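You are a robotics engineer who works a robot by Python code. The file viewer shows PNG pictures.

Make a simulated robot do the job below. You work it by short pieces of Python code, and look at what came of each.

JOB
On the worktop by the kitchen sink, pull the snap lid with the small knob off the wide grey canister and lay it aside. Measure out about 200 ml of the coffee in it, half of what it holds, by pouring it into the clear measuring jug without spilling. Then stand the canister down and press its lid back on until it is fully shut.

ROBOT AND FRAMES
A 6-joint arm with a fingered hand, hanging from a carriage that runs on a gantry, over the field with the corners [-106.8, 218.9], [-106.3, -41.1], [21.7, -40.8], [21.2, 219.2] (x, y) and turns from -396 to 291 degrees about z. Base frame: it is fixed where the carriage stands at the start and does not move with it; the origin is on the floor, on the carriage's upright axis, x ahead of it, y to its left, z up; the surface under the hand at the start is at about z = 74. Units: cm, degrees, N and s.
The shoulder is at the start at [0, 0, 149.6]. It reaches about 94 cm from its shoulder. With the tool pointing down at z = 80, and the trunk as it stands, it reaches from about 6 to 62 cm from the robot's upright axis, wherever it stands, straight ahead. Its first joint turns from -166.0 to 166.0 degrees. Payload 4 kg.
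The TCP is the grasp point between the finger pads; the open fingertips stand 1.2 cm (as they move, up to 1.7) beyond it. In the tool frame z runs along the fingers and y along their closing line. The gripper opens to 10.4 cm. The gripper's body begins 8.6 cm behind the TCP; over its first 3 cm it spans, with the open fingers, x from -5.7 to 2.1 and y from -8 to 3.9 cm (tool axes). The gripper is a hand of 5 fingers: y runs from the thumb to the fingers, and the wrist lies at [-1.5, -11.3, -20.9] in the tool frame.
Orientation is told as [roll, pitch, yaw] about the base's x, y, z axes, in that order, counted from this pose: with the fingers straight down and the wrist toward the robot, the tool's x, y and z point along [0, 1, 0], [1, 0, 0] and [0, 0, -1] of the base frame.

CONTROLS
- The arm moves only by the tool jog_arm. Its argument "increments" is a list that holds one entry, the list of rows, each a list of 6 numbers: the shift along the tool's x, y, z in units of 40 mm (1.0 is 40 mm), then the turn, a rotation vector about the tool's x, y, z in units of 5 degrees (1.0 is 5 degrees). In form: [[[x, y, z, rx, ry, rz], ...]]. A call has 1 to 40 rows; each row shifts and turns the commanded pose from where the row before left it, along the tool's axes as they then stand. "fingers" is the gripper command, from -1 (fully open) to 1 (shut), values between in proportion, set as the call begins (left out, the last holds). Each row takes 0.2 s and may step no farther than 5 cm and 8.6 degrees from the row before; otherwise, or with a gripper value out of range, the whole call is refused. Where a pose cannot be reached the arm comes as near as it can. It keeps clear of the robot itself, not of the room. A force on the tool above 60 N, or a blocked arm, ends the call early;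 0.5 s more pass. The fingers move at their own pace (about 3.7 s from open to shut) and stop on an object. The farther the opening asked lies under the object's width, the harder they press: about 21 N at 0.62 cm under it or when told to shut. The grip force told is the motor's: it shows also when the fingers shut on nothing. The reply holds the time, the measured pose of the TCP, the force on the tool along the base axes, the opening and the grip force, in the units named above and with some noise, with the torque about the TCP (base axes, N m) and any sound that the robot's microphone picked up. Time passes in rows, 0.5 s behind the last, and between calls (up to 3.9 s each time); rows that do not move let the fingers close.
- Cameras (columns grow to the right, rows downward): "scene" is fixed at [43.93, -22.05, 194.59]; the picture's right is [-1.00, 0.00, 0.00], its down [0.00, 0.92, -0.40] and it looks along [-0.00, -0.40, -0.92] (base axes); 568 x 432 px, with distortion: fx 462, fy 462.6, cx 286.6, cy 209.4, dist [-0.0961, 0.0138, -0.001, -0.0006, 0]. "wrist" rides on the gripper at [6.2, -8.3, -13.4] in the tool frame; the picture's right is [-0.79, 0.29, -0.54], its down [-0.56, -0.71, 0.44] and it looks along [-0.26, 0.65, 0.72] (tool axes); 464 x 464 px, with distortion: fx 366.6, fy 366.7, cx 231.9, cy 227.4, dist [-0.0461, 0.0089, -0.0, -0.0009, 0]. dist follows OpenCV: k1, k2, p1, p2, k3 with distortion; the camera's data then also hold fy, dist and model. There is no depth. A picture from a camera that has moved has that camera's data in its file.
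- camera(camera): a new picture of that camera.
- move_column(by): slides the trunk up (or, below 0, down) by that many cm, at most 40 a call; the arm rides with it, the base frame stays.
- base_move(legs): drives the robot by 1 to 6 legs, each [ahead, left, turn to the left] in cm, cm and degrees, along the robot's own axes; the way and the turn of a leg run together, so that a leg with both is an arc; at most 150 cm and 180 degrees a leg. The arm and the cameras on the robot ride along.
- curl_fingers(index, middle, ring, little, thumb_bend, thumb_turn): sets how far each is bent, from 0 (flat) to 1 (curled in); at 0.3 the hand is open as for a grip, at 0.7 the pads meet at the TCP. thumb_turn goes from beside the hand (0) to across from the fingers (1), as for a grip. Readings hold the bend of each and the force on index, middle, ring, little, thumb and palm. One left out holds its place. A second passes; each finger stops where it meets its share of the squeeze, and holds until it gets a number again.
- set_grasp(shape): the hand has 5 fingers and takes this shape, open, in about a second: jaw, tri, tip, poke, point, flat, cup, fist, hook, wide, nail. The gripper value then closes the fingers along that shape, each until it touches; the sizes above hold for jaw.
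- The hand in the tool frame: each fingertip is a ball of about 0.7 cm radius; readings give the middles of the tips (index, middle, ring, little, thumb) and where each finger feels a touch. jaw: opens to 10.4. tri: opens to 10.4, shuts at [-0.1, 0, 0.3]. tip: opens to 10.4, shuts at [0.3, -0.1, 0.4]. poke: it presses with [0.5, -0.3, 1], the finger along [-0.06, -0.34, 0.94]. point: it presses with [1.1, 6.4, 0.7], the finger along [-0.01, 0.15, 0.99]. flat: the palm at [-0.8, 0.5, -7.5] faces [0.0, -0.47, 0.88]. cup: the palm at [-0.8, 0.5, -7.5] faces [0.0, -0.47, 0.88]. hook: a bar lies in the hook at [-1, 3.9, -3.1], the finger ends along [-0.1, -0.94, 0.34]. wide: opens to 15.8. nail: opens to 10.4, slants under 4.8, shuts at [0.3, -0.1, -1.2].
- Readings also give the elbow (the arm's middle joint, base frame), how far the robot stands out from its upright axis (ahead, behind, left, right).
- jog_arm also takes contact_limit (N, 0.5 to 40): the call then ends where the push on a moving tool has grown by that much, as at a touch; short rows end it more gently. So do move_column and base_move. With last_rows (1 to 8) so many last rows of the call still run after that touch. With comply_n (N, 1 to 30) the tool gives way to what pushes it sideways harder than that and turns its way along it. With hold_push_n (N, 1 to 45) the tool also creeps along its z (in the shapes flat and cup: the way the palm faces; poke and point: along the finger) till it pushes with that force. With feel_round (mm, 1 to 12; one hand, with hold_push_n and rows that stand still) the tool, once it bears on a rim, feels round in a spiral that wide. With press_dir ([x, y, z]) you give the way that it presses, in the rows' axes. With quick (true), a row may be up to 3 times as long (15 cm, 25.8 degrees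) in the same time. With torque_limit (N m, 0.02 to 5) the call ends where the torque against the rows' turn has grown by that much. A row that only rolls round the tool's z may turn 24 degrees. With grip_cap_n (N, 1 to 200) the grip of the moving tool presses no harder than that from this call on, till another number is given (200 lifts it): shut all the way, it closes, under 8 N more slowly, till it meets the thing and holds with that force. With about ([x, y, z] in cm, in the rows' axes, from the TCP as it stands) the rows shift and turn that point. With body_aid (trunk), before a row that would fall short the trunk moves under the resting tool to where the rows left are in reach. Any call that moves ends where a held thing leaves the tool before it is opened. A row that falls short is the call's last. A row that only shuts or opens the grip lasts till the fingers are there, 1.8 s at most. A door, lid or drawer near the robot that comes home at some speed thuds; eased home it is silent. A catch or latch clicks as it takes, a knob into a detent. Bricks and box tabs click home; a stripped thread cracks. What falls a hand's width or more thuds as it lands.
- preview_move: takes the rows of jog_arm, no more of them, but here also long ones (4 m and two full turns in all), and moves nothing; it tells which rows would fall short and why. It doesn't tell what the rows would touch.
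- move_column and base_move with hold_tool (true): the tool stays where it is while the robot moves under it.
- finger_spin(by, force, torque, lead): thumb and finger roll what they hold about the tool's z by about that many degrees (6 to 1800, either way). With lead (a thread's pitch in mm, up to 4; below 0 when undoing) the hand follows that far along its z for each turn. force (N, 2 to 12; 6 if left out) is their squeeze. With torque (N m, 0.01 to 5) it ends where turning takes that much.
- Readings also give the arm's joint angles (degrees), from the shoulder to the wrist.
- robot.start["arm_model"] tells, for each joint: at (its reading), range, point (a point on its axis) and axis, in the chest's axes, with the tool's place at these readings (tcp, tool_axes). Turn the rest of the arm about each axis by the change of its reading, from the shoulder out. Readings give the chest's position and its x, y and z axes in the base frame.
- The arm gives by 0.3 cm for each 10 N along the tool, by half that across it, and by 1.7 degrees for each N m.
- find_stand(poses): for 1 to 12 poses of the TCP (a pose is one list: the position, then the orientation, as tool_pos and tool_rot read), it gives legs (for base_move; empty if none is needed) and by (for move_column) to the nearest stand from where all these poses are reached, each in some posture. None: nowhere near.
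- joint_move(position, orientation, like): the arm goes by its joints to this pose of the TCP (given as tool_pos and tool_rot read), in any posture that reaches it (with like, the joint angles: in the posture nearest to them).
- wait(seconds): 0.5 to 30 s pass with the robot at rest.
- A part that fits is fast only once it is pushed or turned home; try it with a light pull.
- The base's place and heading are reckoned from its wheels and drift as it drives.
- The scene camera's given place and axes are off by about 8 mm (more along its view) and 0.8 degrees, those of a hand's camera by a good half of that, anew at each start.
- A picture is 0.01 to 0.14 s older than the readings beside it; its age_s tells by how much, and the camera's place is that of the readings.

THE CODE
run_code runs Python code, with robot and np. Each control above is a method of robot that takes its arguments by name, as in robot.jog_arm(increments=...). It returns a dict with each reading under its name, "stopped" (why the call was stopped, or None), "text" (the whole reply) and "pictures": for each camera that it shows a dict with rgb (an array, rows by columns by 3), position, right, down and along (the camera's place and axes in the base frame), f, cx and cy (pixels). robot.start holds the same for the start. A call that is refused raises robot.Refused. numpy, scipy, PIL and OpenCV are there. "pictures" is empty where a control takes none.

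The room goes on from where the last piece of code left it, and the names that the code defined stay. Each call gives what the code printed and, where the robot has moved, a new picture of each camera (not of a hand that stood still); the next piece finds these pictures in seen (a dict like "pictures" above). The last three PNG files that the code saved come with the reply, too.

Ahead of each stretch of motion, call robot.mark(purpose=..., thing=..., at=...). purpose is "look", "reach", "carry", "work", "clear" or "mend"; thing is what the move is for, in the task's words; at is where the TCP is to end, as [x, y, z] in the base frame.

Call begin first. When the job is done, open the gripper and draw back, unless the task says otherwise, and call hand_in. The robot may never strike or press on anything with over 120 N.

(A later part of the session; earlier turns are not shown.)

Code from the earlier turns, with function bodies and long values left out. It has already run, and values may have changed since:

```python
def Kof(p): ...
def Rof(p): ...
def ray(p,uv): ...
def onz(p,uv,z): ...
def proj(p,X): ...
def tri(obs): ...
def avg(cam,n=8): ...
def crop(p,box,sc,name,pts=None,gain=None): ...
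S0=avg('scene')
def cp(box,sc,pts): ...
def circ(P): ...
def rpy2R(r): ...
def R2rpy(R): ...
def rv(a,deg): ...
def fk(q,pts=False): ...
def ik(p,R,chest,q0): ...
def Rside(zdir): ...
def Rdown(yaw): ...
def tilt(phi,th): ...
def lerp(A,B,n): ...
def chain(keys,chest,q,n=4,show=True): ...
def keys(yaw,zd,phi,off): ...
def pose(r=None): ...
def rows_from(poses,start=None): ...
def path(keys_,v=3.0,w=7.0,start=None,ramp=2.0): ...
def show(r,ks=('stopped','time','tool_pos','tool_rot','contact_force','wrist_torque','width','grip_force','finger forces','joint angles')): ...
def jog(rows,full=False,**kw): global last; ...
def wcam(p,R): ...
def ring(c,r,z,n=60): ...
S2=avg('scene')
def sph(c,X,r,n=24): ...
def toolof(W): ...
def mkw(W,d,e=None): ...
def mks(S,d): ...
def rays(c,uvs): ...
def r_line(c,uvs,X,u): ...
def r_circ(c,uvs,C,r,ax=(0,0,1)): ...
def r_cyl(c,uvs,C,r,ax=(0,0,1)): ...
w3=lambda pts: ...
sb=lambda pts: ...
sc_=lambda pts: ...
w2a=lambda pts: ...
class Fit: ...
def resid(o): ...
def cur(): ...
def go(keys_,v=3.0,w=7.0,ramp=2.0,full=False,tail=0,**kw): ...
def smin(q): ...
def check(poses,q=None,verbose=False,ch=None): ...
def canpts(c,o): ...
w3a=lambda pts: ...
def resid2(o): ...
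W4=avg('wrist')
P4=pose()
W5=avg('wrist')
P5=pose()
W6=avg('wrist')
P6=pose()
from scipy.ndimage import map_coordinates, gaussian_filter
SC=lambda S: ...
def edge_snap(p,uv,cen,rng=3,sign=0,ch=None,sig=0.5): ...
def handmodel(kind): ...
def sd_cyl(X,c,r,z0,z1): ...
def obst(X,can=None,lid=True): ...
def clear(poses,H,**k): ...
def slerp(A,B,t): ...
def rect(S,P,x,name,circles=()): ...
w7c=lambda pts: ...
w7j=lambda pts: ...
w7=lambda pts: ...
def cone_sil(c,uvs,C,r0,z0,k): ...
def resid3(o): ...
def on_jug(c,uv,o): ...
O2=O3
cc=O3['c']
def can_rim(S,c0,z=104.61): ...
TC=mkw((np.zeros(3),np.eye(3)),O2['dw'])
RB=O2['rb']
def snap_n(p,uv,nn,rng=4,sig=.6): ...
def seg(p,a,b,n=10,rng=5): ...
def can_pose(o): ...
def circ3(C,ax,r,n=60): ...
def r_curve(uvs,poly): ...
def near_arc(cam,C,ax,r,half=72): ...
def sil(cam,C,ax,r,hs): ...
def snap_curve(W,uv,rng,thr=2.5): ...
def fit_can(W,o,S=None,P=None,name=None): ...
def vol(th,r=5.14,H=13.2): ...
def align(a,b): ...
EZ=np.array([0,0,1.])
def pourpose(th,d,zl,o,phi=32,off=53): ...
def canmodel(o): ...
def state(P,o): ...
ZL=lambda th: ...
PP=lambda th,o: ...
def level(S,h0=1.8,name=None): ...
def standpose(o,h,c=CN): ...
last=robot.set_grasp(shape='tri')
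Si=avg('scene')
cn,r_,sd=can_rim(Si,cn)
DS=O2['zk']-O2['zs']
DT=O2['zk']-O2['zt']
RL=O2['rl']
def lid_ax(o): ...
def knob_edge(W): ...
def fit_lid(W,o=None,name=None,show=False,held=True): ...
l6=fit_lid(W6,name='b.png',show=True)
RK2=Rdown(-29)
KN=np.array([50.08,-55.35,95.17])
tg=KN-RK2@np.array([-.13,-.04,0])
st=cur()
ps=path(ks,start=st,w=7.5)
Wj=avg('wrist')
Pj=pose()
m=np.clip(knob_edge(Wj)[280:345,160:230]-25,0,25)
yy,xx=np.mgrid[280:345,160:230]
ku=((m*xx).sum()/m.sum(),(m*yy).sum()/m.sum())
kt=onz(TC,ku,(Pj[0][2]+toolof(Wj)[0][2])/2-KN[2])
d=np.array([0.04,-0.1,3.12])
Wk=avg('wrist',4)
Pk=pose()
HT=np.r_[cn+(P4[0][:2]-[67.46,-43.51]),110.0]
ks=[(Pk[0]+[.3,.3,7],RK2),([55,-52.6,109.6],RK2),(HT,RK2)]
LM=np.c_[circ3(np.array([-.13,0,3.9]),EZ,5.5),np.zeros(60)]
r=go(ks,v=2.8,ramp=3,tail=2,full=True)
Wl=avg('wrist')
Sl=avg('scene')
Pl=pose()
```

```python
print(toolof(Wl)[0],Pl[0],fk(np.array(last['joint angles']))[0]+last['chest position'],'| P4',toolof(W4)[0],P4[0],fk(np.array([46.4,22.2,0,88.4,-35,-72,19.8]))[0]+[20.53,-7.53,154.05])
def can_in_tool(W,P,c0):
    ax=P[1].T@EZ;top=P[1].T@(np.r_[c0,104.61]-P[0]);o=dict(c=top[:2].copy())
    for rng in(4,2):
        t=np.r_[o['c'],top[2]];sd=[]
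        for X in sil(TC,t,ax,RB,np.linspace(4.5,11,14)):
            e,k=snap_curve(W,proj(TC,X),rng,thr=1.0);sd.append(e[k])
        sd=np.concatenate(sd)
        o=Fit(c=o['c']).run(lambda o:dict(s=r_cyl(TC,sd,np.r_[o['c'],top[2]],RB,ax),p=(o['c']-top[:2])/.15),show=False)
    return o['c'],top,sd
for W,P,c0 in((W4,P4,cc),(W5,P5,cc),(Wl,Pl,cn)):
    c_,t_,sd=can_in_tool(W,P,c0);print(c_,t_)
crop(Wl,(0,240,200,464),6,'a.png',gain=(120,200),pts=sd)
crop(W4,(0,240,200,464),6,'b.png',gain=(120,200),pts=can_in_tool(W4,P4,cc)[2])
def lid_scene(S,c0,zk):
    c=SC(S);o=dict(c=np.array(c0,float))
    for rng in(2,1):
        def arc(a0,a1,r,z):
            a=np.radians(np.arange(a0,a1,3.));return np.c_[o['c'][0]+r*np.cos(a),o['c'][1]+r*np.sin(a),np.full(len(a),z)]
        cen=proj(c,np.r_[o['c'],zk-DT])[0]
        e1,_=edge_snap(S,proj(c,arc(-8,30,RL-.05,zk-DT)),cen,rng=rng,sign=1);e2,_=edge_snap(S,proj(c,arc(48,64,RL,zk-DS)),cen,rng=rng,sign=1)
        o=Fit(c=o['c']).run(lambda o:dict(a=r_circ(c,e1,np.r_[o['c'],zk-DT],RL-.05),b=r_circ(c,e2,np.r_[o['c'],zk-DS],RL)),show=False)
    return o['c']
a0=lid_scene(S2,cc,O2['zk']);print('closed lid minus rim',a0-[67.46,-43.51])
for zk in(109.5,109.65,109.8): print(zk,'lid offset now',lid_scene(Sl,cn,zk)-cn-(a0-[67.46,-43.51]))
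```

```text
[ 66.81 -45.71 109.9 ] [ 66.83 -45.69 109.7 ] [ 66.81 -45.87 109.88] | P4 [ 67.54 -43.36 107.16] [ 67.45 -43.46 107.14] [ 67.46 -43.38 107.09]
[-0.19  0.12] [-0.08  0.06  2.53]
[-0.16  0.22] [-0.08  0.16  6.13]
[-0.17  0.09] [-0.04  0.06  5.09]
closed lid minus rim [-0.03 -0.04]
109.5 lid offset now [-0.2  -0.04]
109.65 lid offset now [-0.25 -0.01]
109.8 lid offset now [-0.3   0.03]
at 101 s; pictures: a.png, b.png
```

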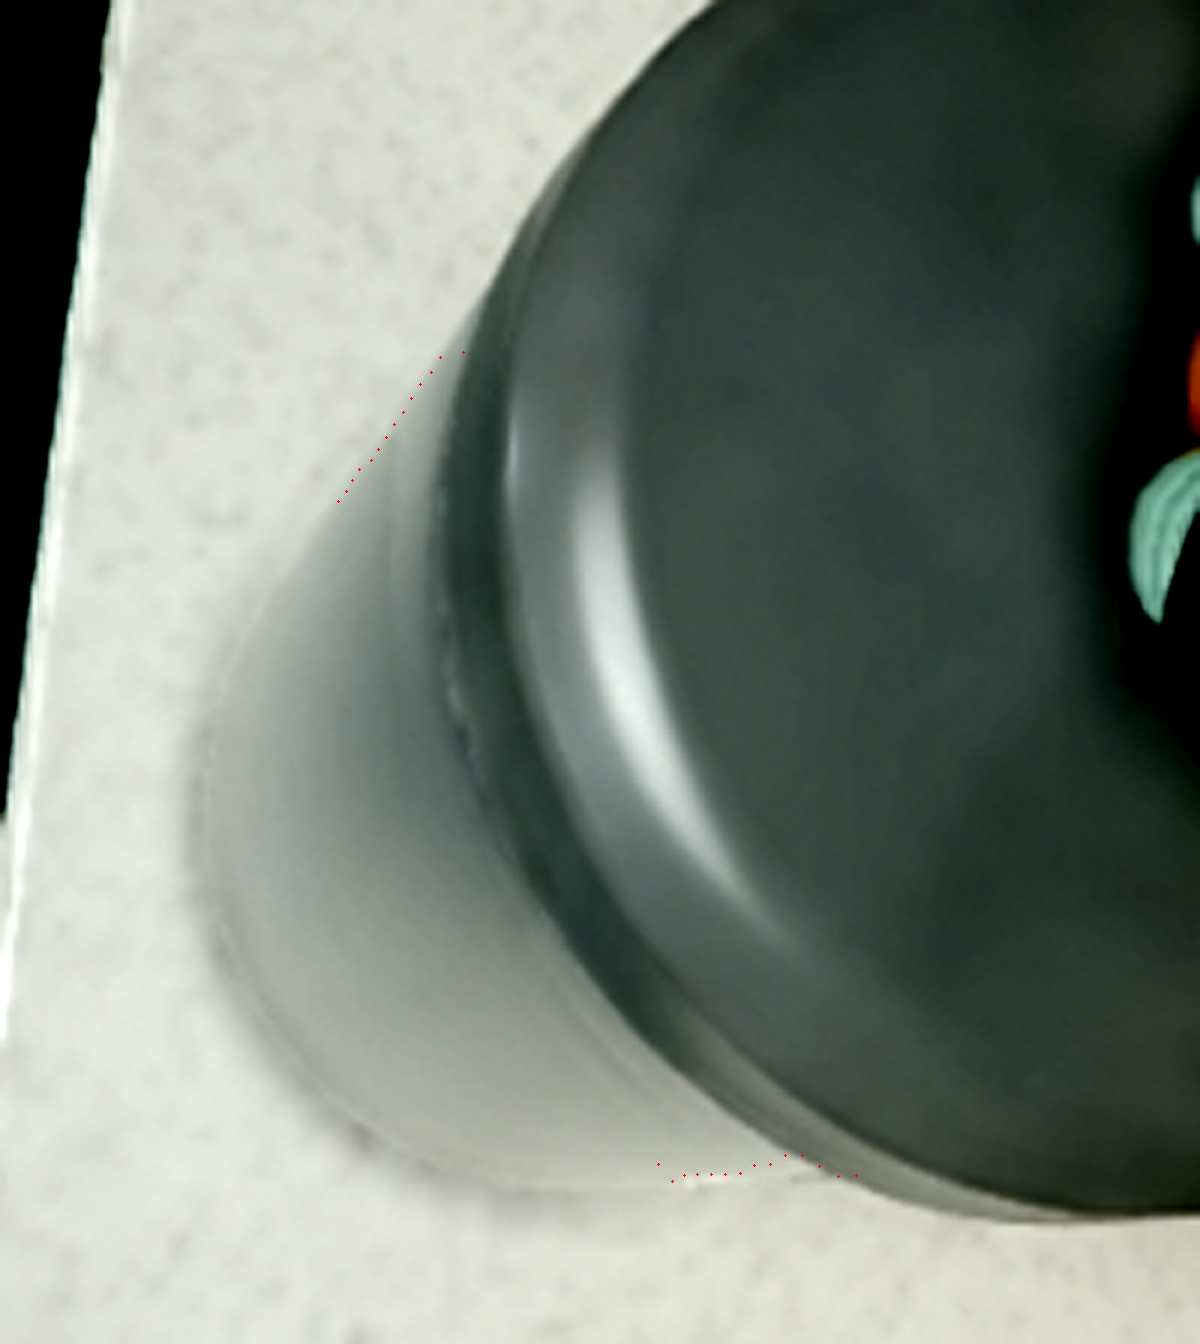

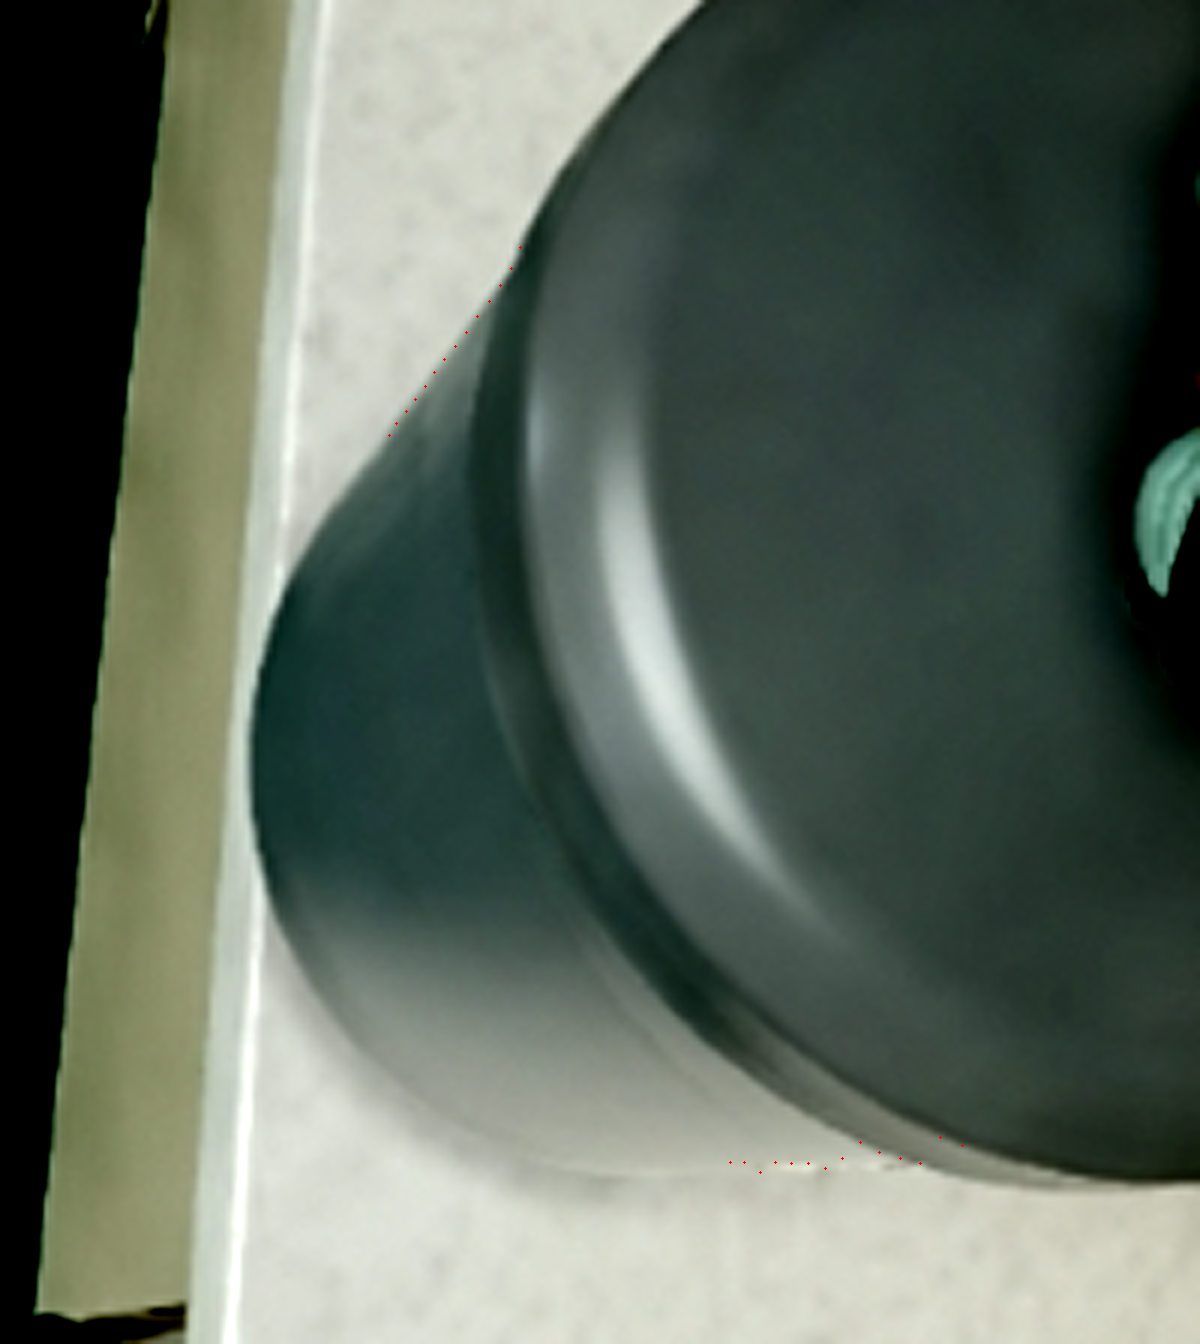

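```python
robot.mark(purpose='carry',thing='snap lid',at=[67.1,-45.8,107.3])
dn=Pl[1].T@-EZ;sh=np.array([.08,.24,0])
steps=[sh*.5+dn*.2,sh*.5+dn*.3,dn*.35]+[dn*.25]*9
r=jog([list(np.r_[d/4,0,0,0]) for d in steps],contact_limit=4,full=True)
Wm=avg('wrist');Sm=avg('scene');Pm=pose();lm=fit_lid(Wm);print('knob',Pm[0]+Pm[1]@lm['k'],toolof(Wm)[0])
print(can_in_tool(Wm,Pm,cn)[:2])
crop(Wm,(0,164,300,464),4,'a.png');crop(Sm,(120,220,230,330),10,'b.png')
```

```text
time: 104.2
tool_pos: [67.14, -45.7, 107.42]
tool_rot: [0.3, 0.0, -28.7]
contact_force: [-0.2, 0.4, -0.4]
wrist_torque: [0.02, 0.02, 0.02]
width: 1.41
grip_force: 13.1
shape: tri
bend: [0.67, 0.66, 1.0, 1.0, 0.62, 1.0]
finger forces: [4.7, 6.0, 0.0, 0.1, 10.6, 0.0]
fingertips: [[0.58, 1.04, 0.31], [-1.0, 1.16, 0.43], [-2.68, -0.44, -6.65], [-4.31, -0.7, -7.12], [-0.01, -1.69, 0.27]]
touch: [[0.35, 0.72, 0.45], [-0.68, 0.8, 0.44], -, -, [-0.15, -1.23, 0.42]]
joint angles: [49.2, 24.4, 0.0, 84.3, -37.7, -69.4, 19.5]
elbow: [32.92, -21.87, 121.92]
joints allow a turn about the tool's z of: [0.0, -60.0]
trunk travel left (down, up): [-57.6, 2.2]
robot x, y, heading: [20.39, -7.4, -0.2]
stands out: [51.1, 10.0, 10.0, 44.9]
chest position: [20.49, -7.55, 154.61]
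chest axes: [[1.0, 0.0, -0.0001], [0.0, 1.0, 0.0001], [0.0001, -0.0001, 1.0]]
heard: snap
stopped in row 12: the force on the tool changed by as much as was asked; the commanded pose now lies on the row's line, as far along as the tool got
lid [-0.12 -0.27  0.19] [-2.32  1.04] skirt centre [-0.28 -0.2   3.95]
knob [ 66.85 -45.68 107.23] [ 67.17 -45.78 107.25]
(array([-0.29, -0.1 ]), array([-0.17, -0.22,  2.81]))
at 104 s; pictures: scene, wrist, a.png, b.png
```

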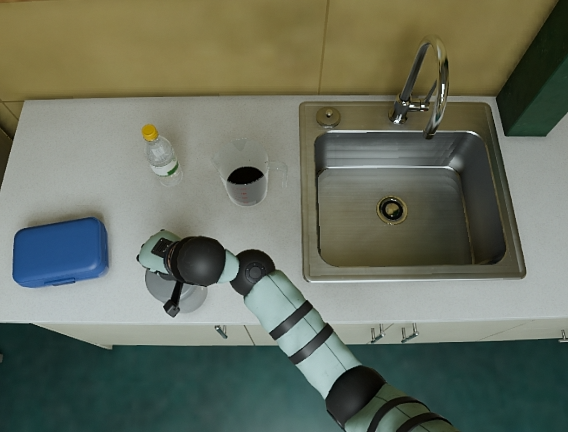

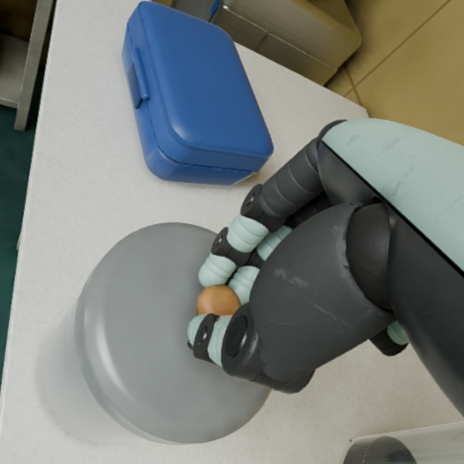

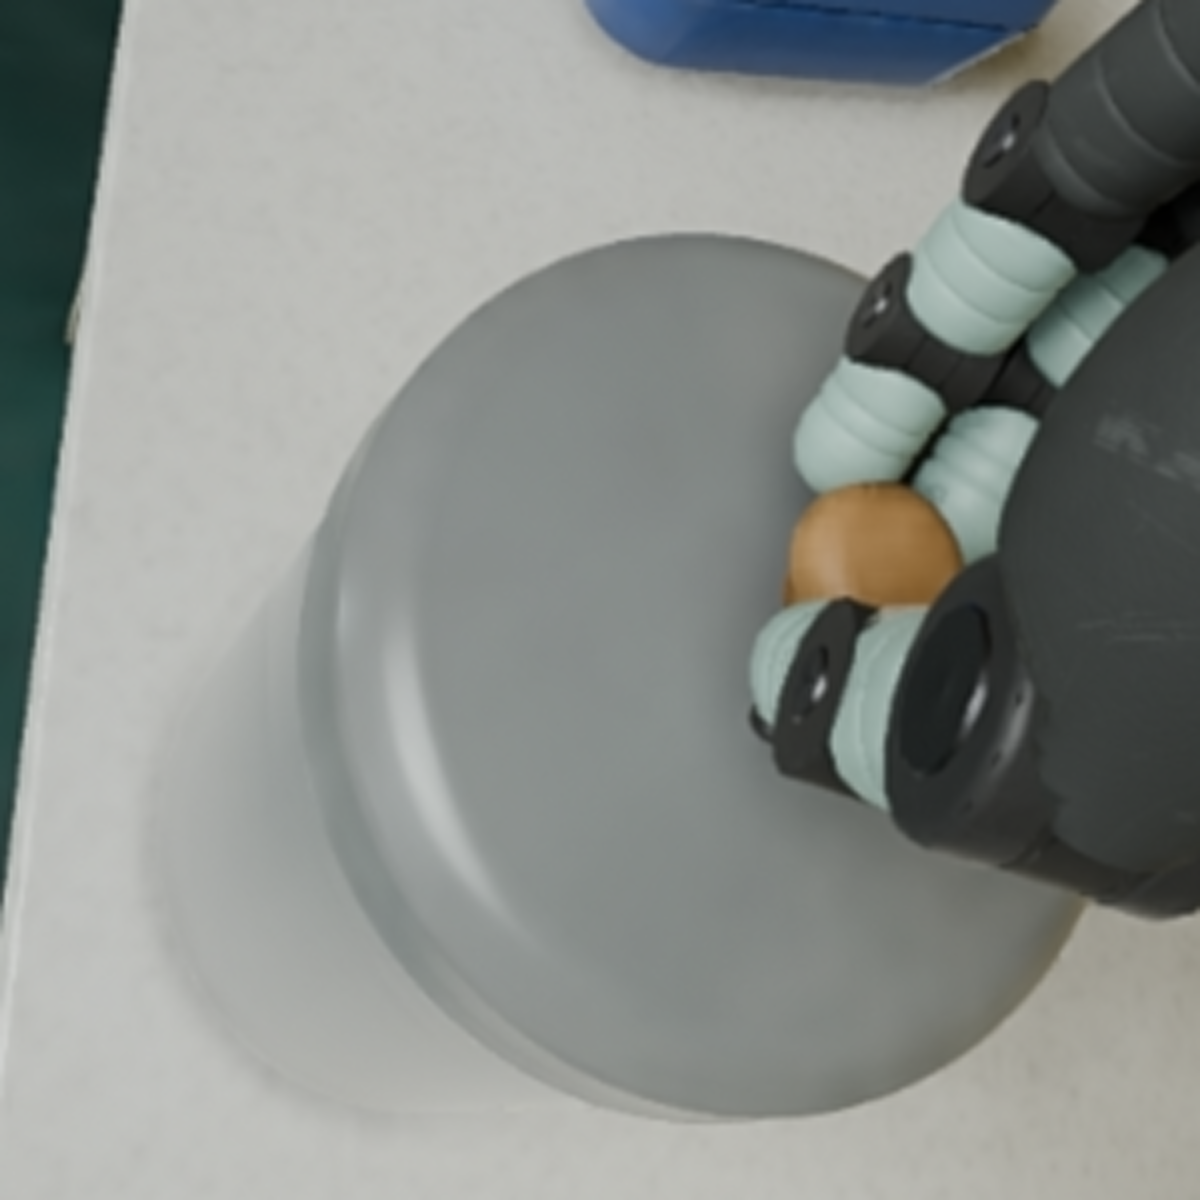

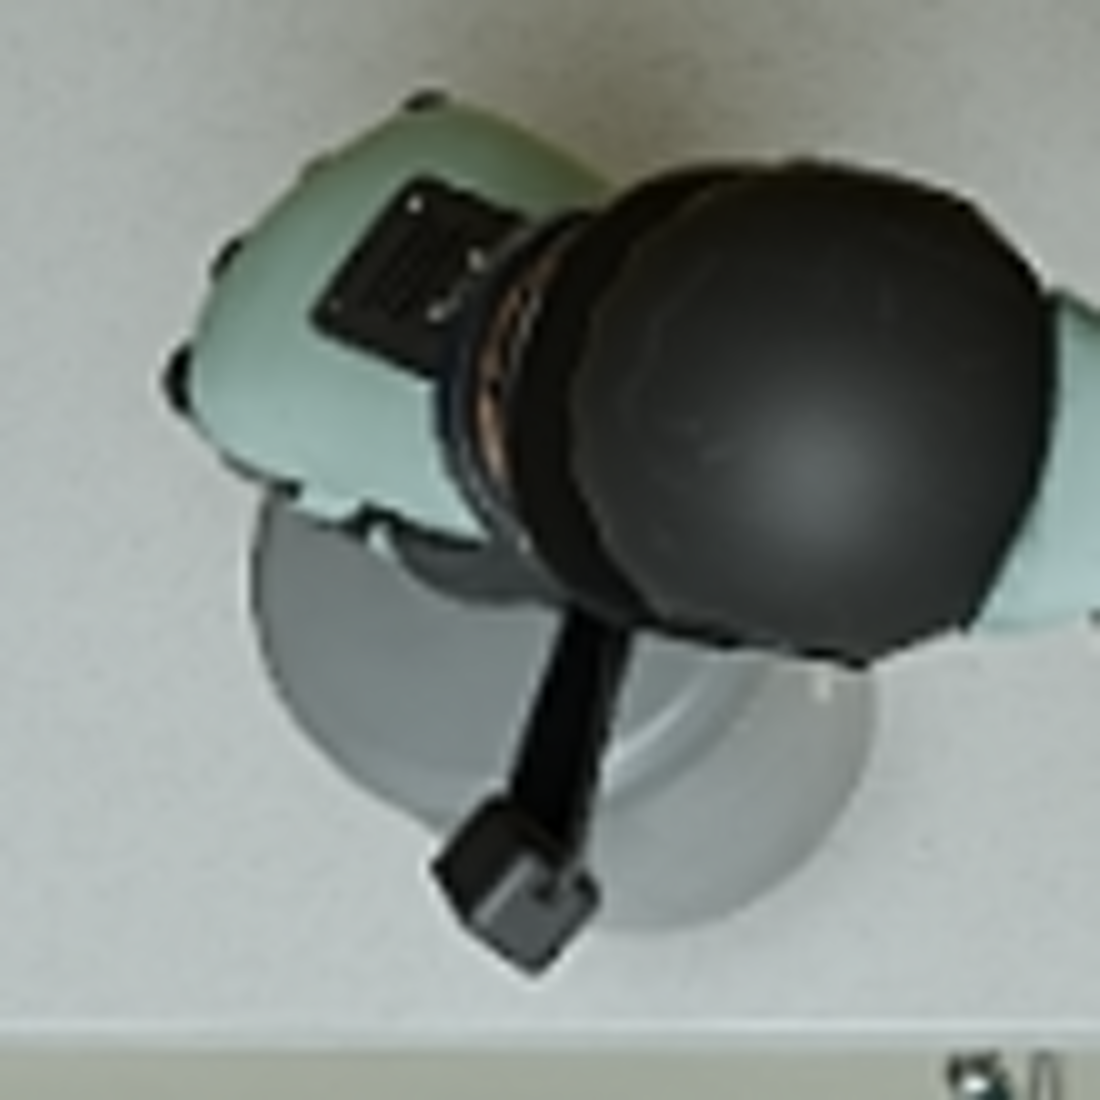

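```python
robot.mark(purpose='work',thing='snap lid',at=[67.15,-45.75,107.2])
r=jog([[0,0,.1/4,0,0,0]]*4+[[0.]*6]*3,contact_limit=16,full=True)
Wn=avg('wrist');Sn=avg('scene');Pn=pose();ln=fit_lid(Wn);print('knob',Pn[0]+Pn[1]@ln['k'],toolof(Wn)[0])
for S in(Sm,Sn): print(lid_scene(S,cn,O2['zk'])-cn-(a0-[67.46,-43.51]))
```

```text
time: 105.8
tool_pos: [67.05, -45.75, 107.24]
tool_rot: [0.3, -0.3, -28.8]
contact_force: [-1.3, 3.1, 6.2]
mean force: [-1.62, 1.81, 6.27]
wrist_torque: [0.03, 0.05, 0.0]
width: 1.46
grip_force: 13.2
shape: tri
bend: [0.68, 0.67, 1.0, 1.0, 0.62, 1.0]
finger forces: [5.5, 6.5, 0.1, 0.1, 13.8, 0.0]
fingertips: [[0.58, 1.04, 0.31], [-1.0, 1.16, 0.43], [-2.68, -0.44, -6.65], [-4.31, -0.7, -7.12], [-0.01, -1.69, 0.27]]
touch: [[0.41, 0.72, 0.47], [-0.69, 0.79, 0.38], -, -, [-0.1, -1.14, 0.36]]
joint angles: [49.1, 24.3, 0.0, 84.3, -37.0, -69.2, 18.9]
elbow: [32.89, -22.0, 121.97]
joints allow a turn about the tool's z of: [0.0, -60.0]
trunk travel left (down, up): [-57.6, 2.2]
robot x, y, heading: [20.39, -7.4, -0.2]
stands out: [51.1, 10.0, 10.0, 44.9]
chest position: [20.5, -7.56, 154.62]
chest axes: [[1.0, 0.0, 0.0001], [0.0, 1.0, 0.0], [-0.0001, 0.0, 1.0]]
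lid [-0.12 -0.28  0.11] [-2.37  0.84] skirt centre [-0.27 -0.22  3.88]
knob [ 66.75 -45.72 107.12] [ 67.16 -45.89 107.29]
[ 0.01 -0.03]
[ 0.02 -0.09]
at 106 s; pictures: scene, wrist
```

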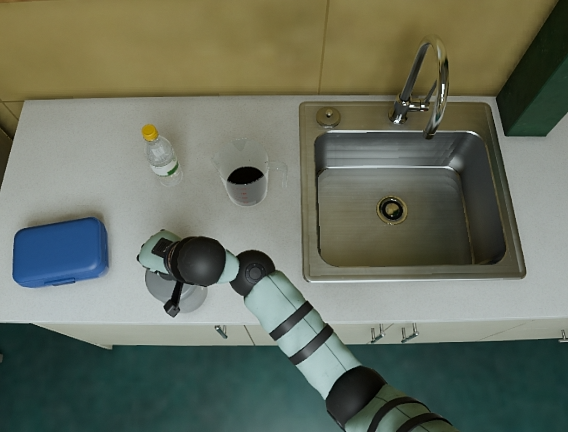

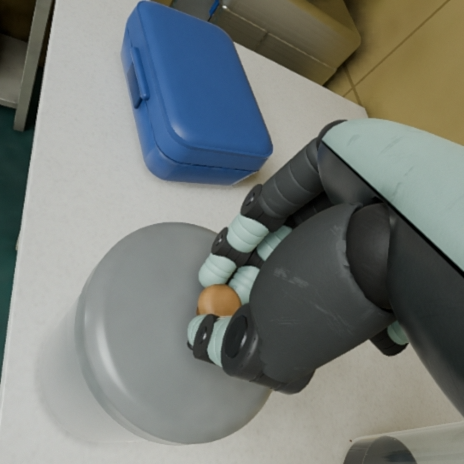

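```python
robot.mark(purpose='work',thing='snap lid',at=[67.1,-45.8,107.1])
r=jog([[0,0,.12/4,0,0,0]]*3+[[0.]*6]*2,contact_limit=12,full=True)
So=avg('scene',4);print(lid_scene(So,cn,O2['zk'])-cn-(a0-[67.46,-43.51]))
robot.mark(purpose='clear',thing='snap lid',at=[67.1,-45.8,107.3])
r=jog([[0,0,-.25/4,0,0,0],[0,0,-.25/4,0,0,0],[0.]*6,[0.]*6],fingers=0.2,full=True)
```

```text
time: 107.0
tool_pos: [67.18, -45.89, 107.13]
tool_rot: [0.0, -0.2, -28.9]
contact_force: [-0.7, 2.9, 11.0]
mean force: [-1.49, 2.82, 10.93]
wrist_torque: [0.03, 0.04, 0.0]
width: 1.52
grip_force: 12.7
shape: tri
bend: [0.68, 0.67, 1.0, 1.0, 0.61, 1.0]
finger forces: [6.0, 6.7, 0.0, 0.0, 14.9, 0.0]
fingertips: [[0.65, 1.04, 0.35], [-0.98, 1.25, 0.32], [-2.68, -0.44, -6.65], [-4.31, -0.7, -7.12], [-0.01, -1.69, 0.27]]
touch: [[0.37, 0.73, 0.31], [-0.65, 0.85, 0.27], -, -, [-0.13, -1.25, 0.26]]
joint angles: [48.8, 24.2, 0.0, 84.2, -35.6, -69.3, 17.6]
elbow: [32.83, -22.13, 121.73]
joints allow a turn about the tool's z of: [0.0, -60.0]
trunk travel left (down, up): [-57.6, 2.2]
robot x, y, heading: [20.39, -7.4, -0.2]
stands out: [51.1, 10.0, 10.0, 44.9]
chest position: [20.51, -7.57, 154.62]
chest axes: [[1.0, 0.0, 0.0003], [0.0, 1.0, -0.0001], [-0.0003, 0.0001, 1.0]]
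[ 0.05 -0.15]
time: 108.2
tool_pos: [67.08, -45.79, 107.07]
tool_rot: [-0.1, 0.1, -28.8]
contact_force: [0.3, -0.4, 0.7]
mean force: [0.41, -0.23, 0.52]
wrist_torque: [0.0, 0.02, -0.01]
width: 3.96
grip_force: 0.0
shape: tri
bend: [0.54, 0.54, 0.98, 0.99, 0.57, 1.0]
finger forces: [0.0, 0.0, 0.0, 0.1, 0.0, 0.1]
fingertips: [[0.8, 2.77, 0.36], [-1.02, 2.74, 0.43], [-2.58, -0.8, -5.91], [-4.24, -0.92, -6.49], [0.0, -2.89, 0.29]]
joint angles: [48.9, 24.2, 0.0, 84.3, -36.3, -69.5, 18.2]
elbow: [32.83, -22.13, 121.73]
joints allow a turn about the tool's z of: [0.0, -60.0]
trunk travel left (down, up): [-57.6, 2.2]
robot x, y, heading: [20.39, -7.4, -0.2]
stands out: [52.1, 10.0, 10.0, 44.8]
chest position: [20.49, -7.56, 154.61]
chest axes: [[1.0, 0.0, 0.0], [0.0, 1.0, 0.0], [0.0, 0.0, 1.0]]
at 108 s; pictures: scene, wrist
```

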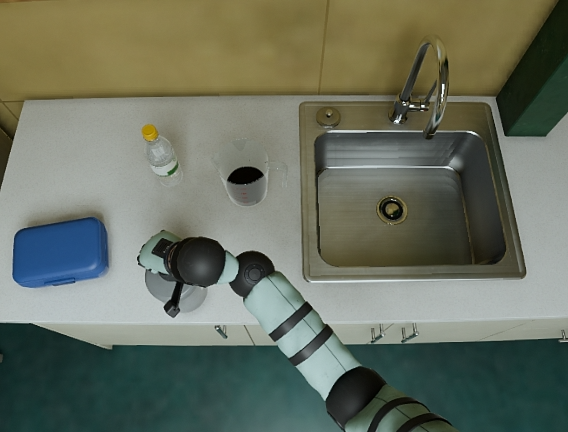

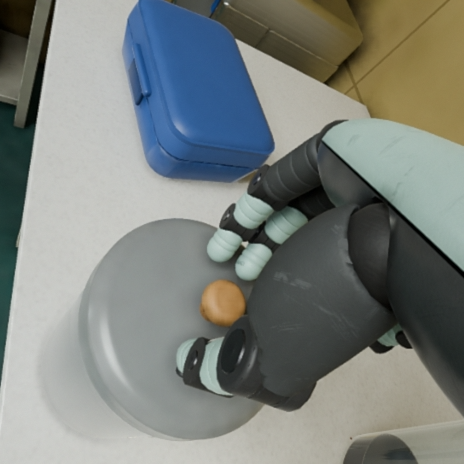

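```python
st=cur();END=np.array([54.5,-43,111.]);RE=rpy2R([6,-10,-42])
ks=[(st[0]+[0,0,3.2],st[1]),(END,RE)]
print(check(path(ks,start=st)))
robot.mark(purpose='clear',thing='grey canister',at=[float(v) for v in END])
r=go(ks,v=2.8,fingers=-1,full=True)
Wz=avg('wrist');Sz=avg('scene');Cz=mkw(Wz,O2['dw'])
cz=lid_scene(Sz,cn,O2['zk'])-(a0-cc);oz=dict(O2);oz['c']=cz;print(cz)
crop(Wz,(20,80,300,360),4,'a.png',pts=canpts(Cz,oz))
A=np.array(S0['rgb'])[245:335,125:225];B=np.array(Sz['rgb'])[235:325,129:229]
crop(dict(rgb=np.hstack([A,B])),(0,0,200,90),8,'b.png')
crop(Sz,(0,80,400,340),4,'c.png')
```

```text
{'err': 0.0, 'marg': 20.7, 'dq': 8.4, 'smin': 3.7, 'q': array([ 65.48,   7.14,   0.  , 114.58, -63.25, -65.69,  47.73])}
time: 110.3
tool_pos: [54.41, -43.03, 110.75]
tool_rot: [6.1, -10.3, -42.1]
contact_force: [-0.2, 0.4, -0.1]
wrist_torque: [-0.02, -0.02, -0.02]
width: 9.9
grip_force: 0.0
shape: tri
bend: [0.3, 0.3, 0.95, 0.96, 0.33, 0.98]
finger forces: [0.1, 0.0, 0.1, 0.0, 0.1, 0.0]
fingertips: [[1.12, 5.84, 0.31], [-1.0, 5.9, 0.42], [-2.55, -0.77, -5.56], [-4.25, -0.91, -6.22], [0.0, -6.0, 0.17]]
joint angles: [65.6, 6.8, 0.0, 114.5, -62.2, -65.3, 46.6]
elbow: [23.86, -14.75, 117.41]
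joints allow a turn about the tool's z of: [0.0, -10.0]
trunk travel left (down, up): [-57.6, 2.2]
robot x, y, heading: [20.39, -7.4, -0.2]
stands out: [40.1, 9.4, 9.4, 41.8]
chest position: [20.49, -7.56, 154.62]
chest axes: [[1.0, 0.0, 0.0], [0.0, 1.0, 0.0], [0.0, 0.0, 1.0]]
[ 66.93 -45.93]
at 110 s; pictures: scene, wrist, a.png, b.png, c.png
```

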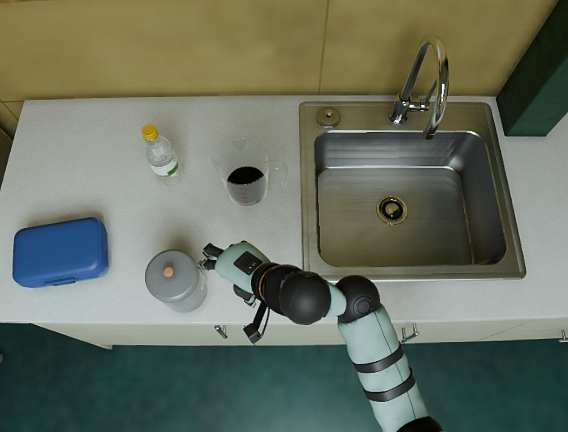

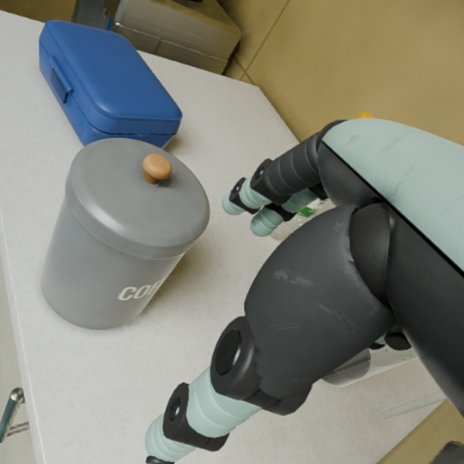

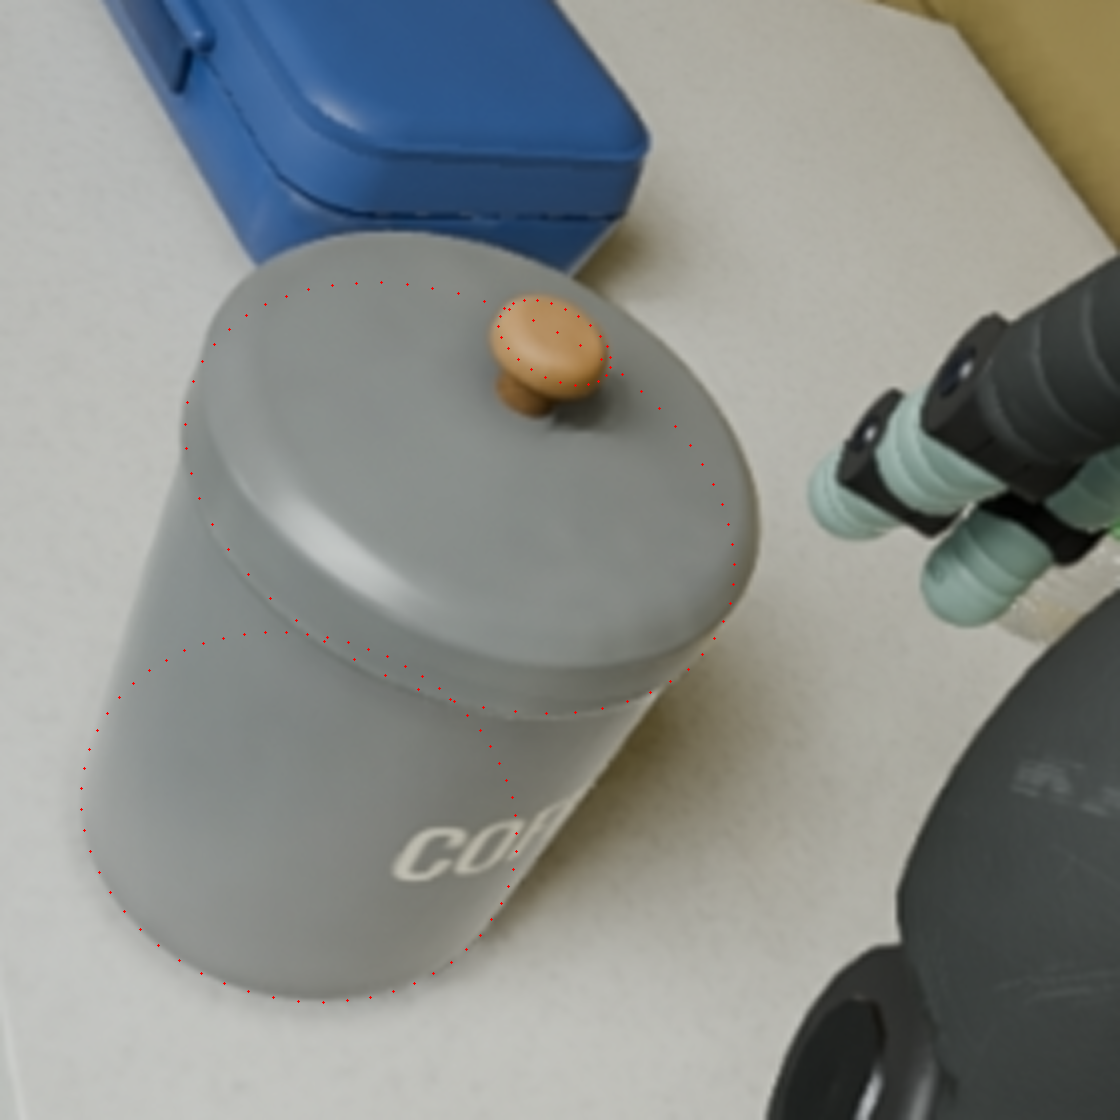

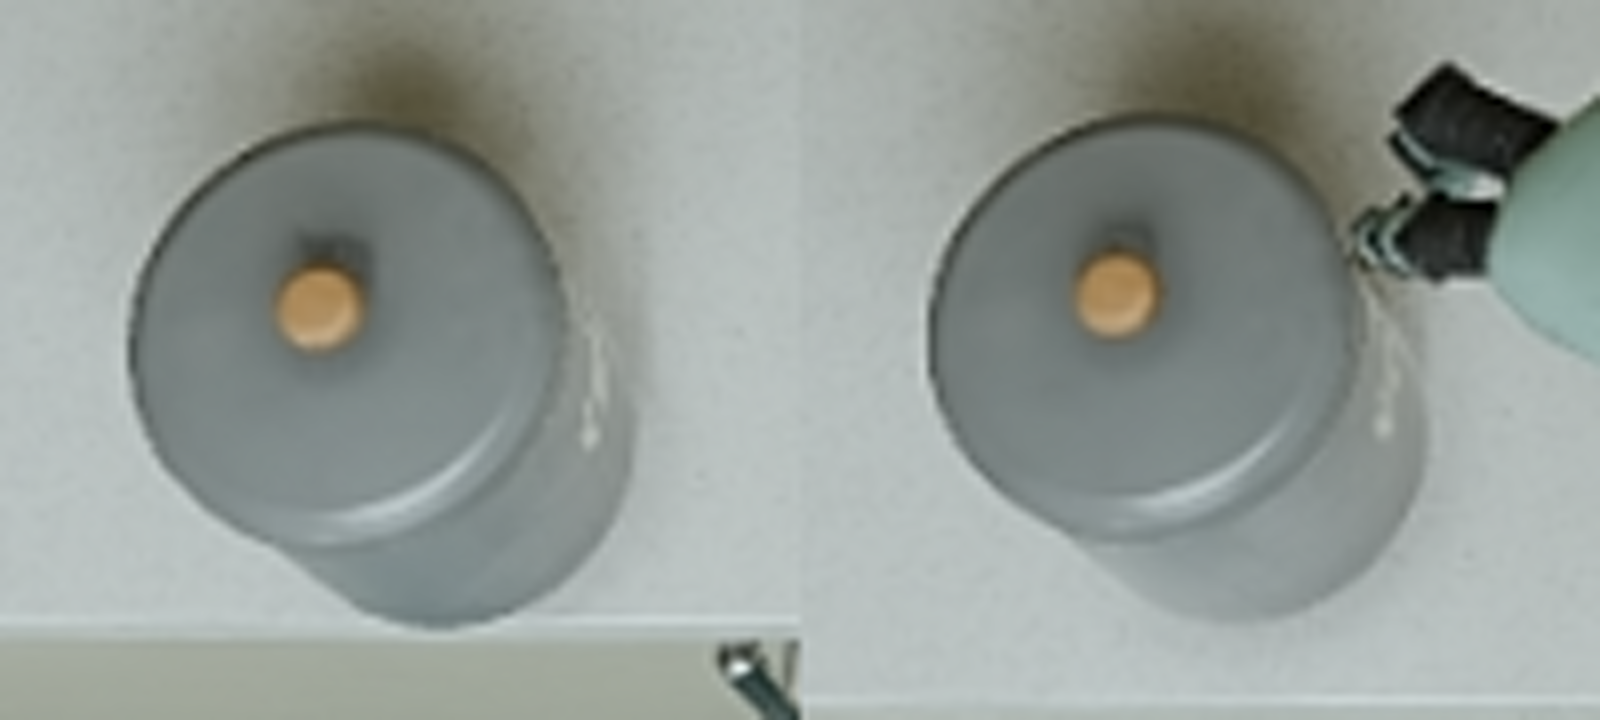

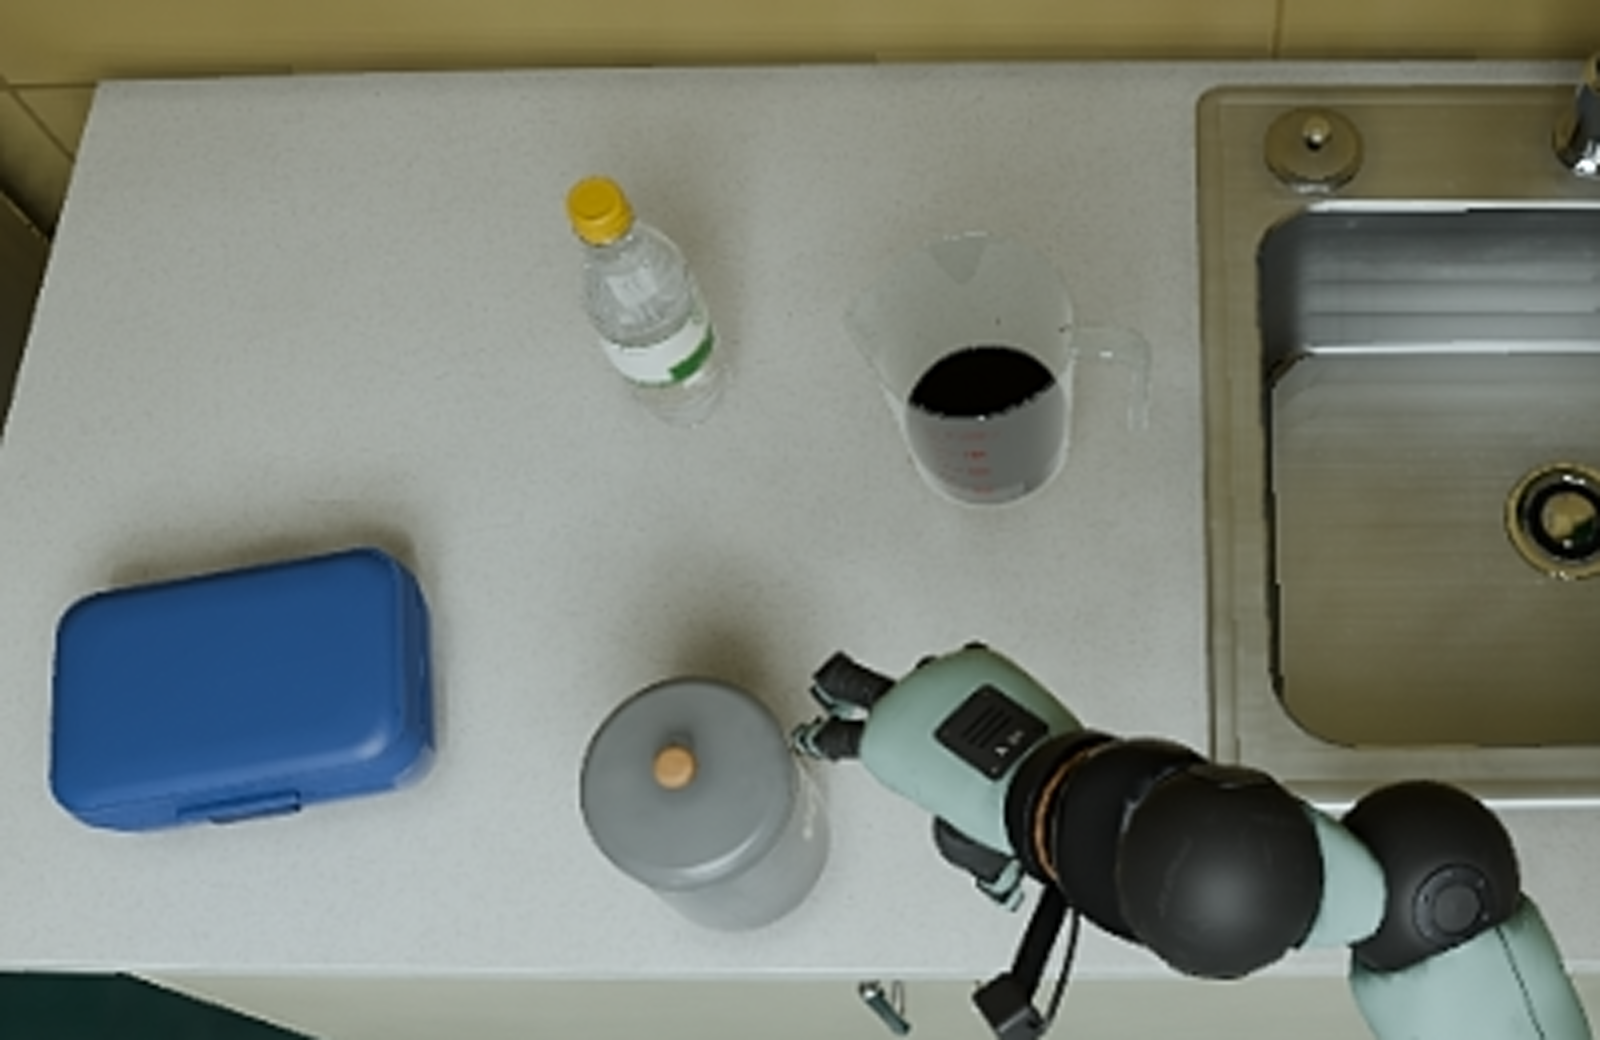

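Request:
hand_in()

```text
Handed in.
```

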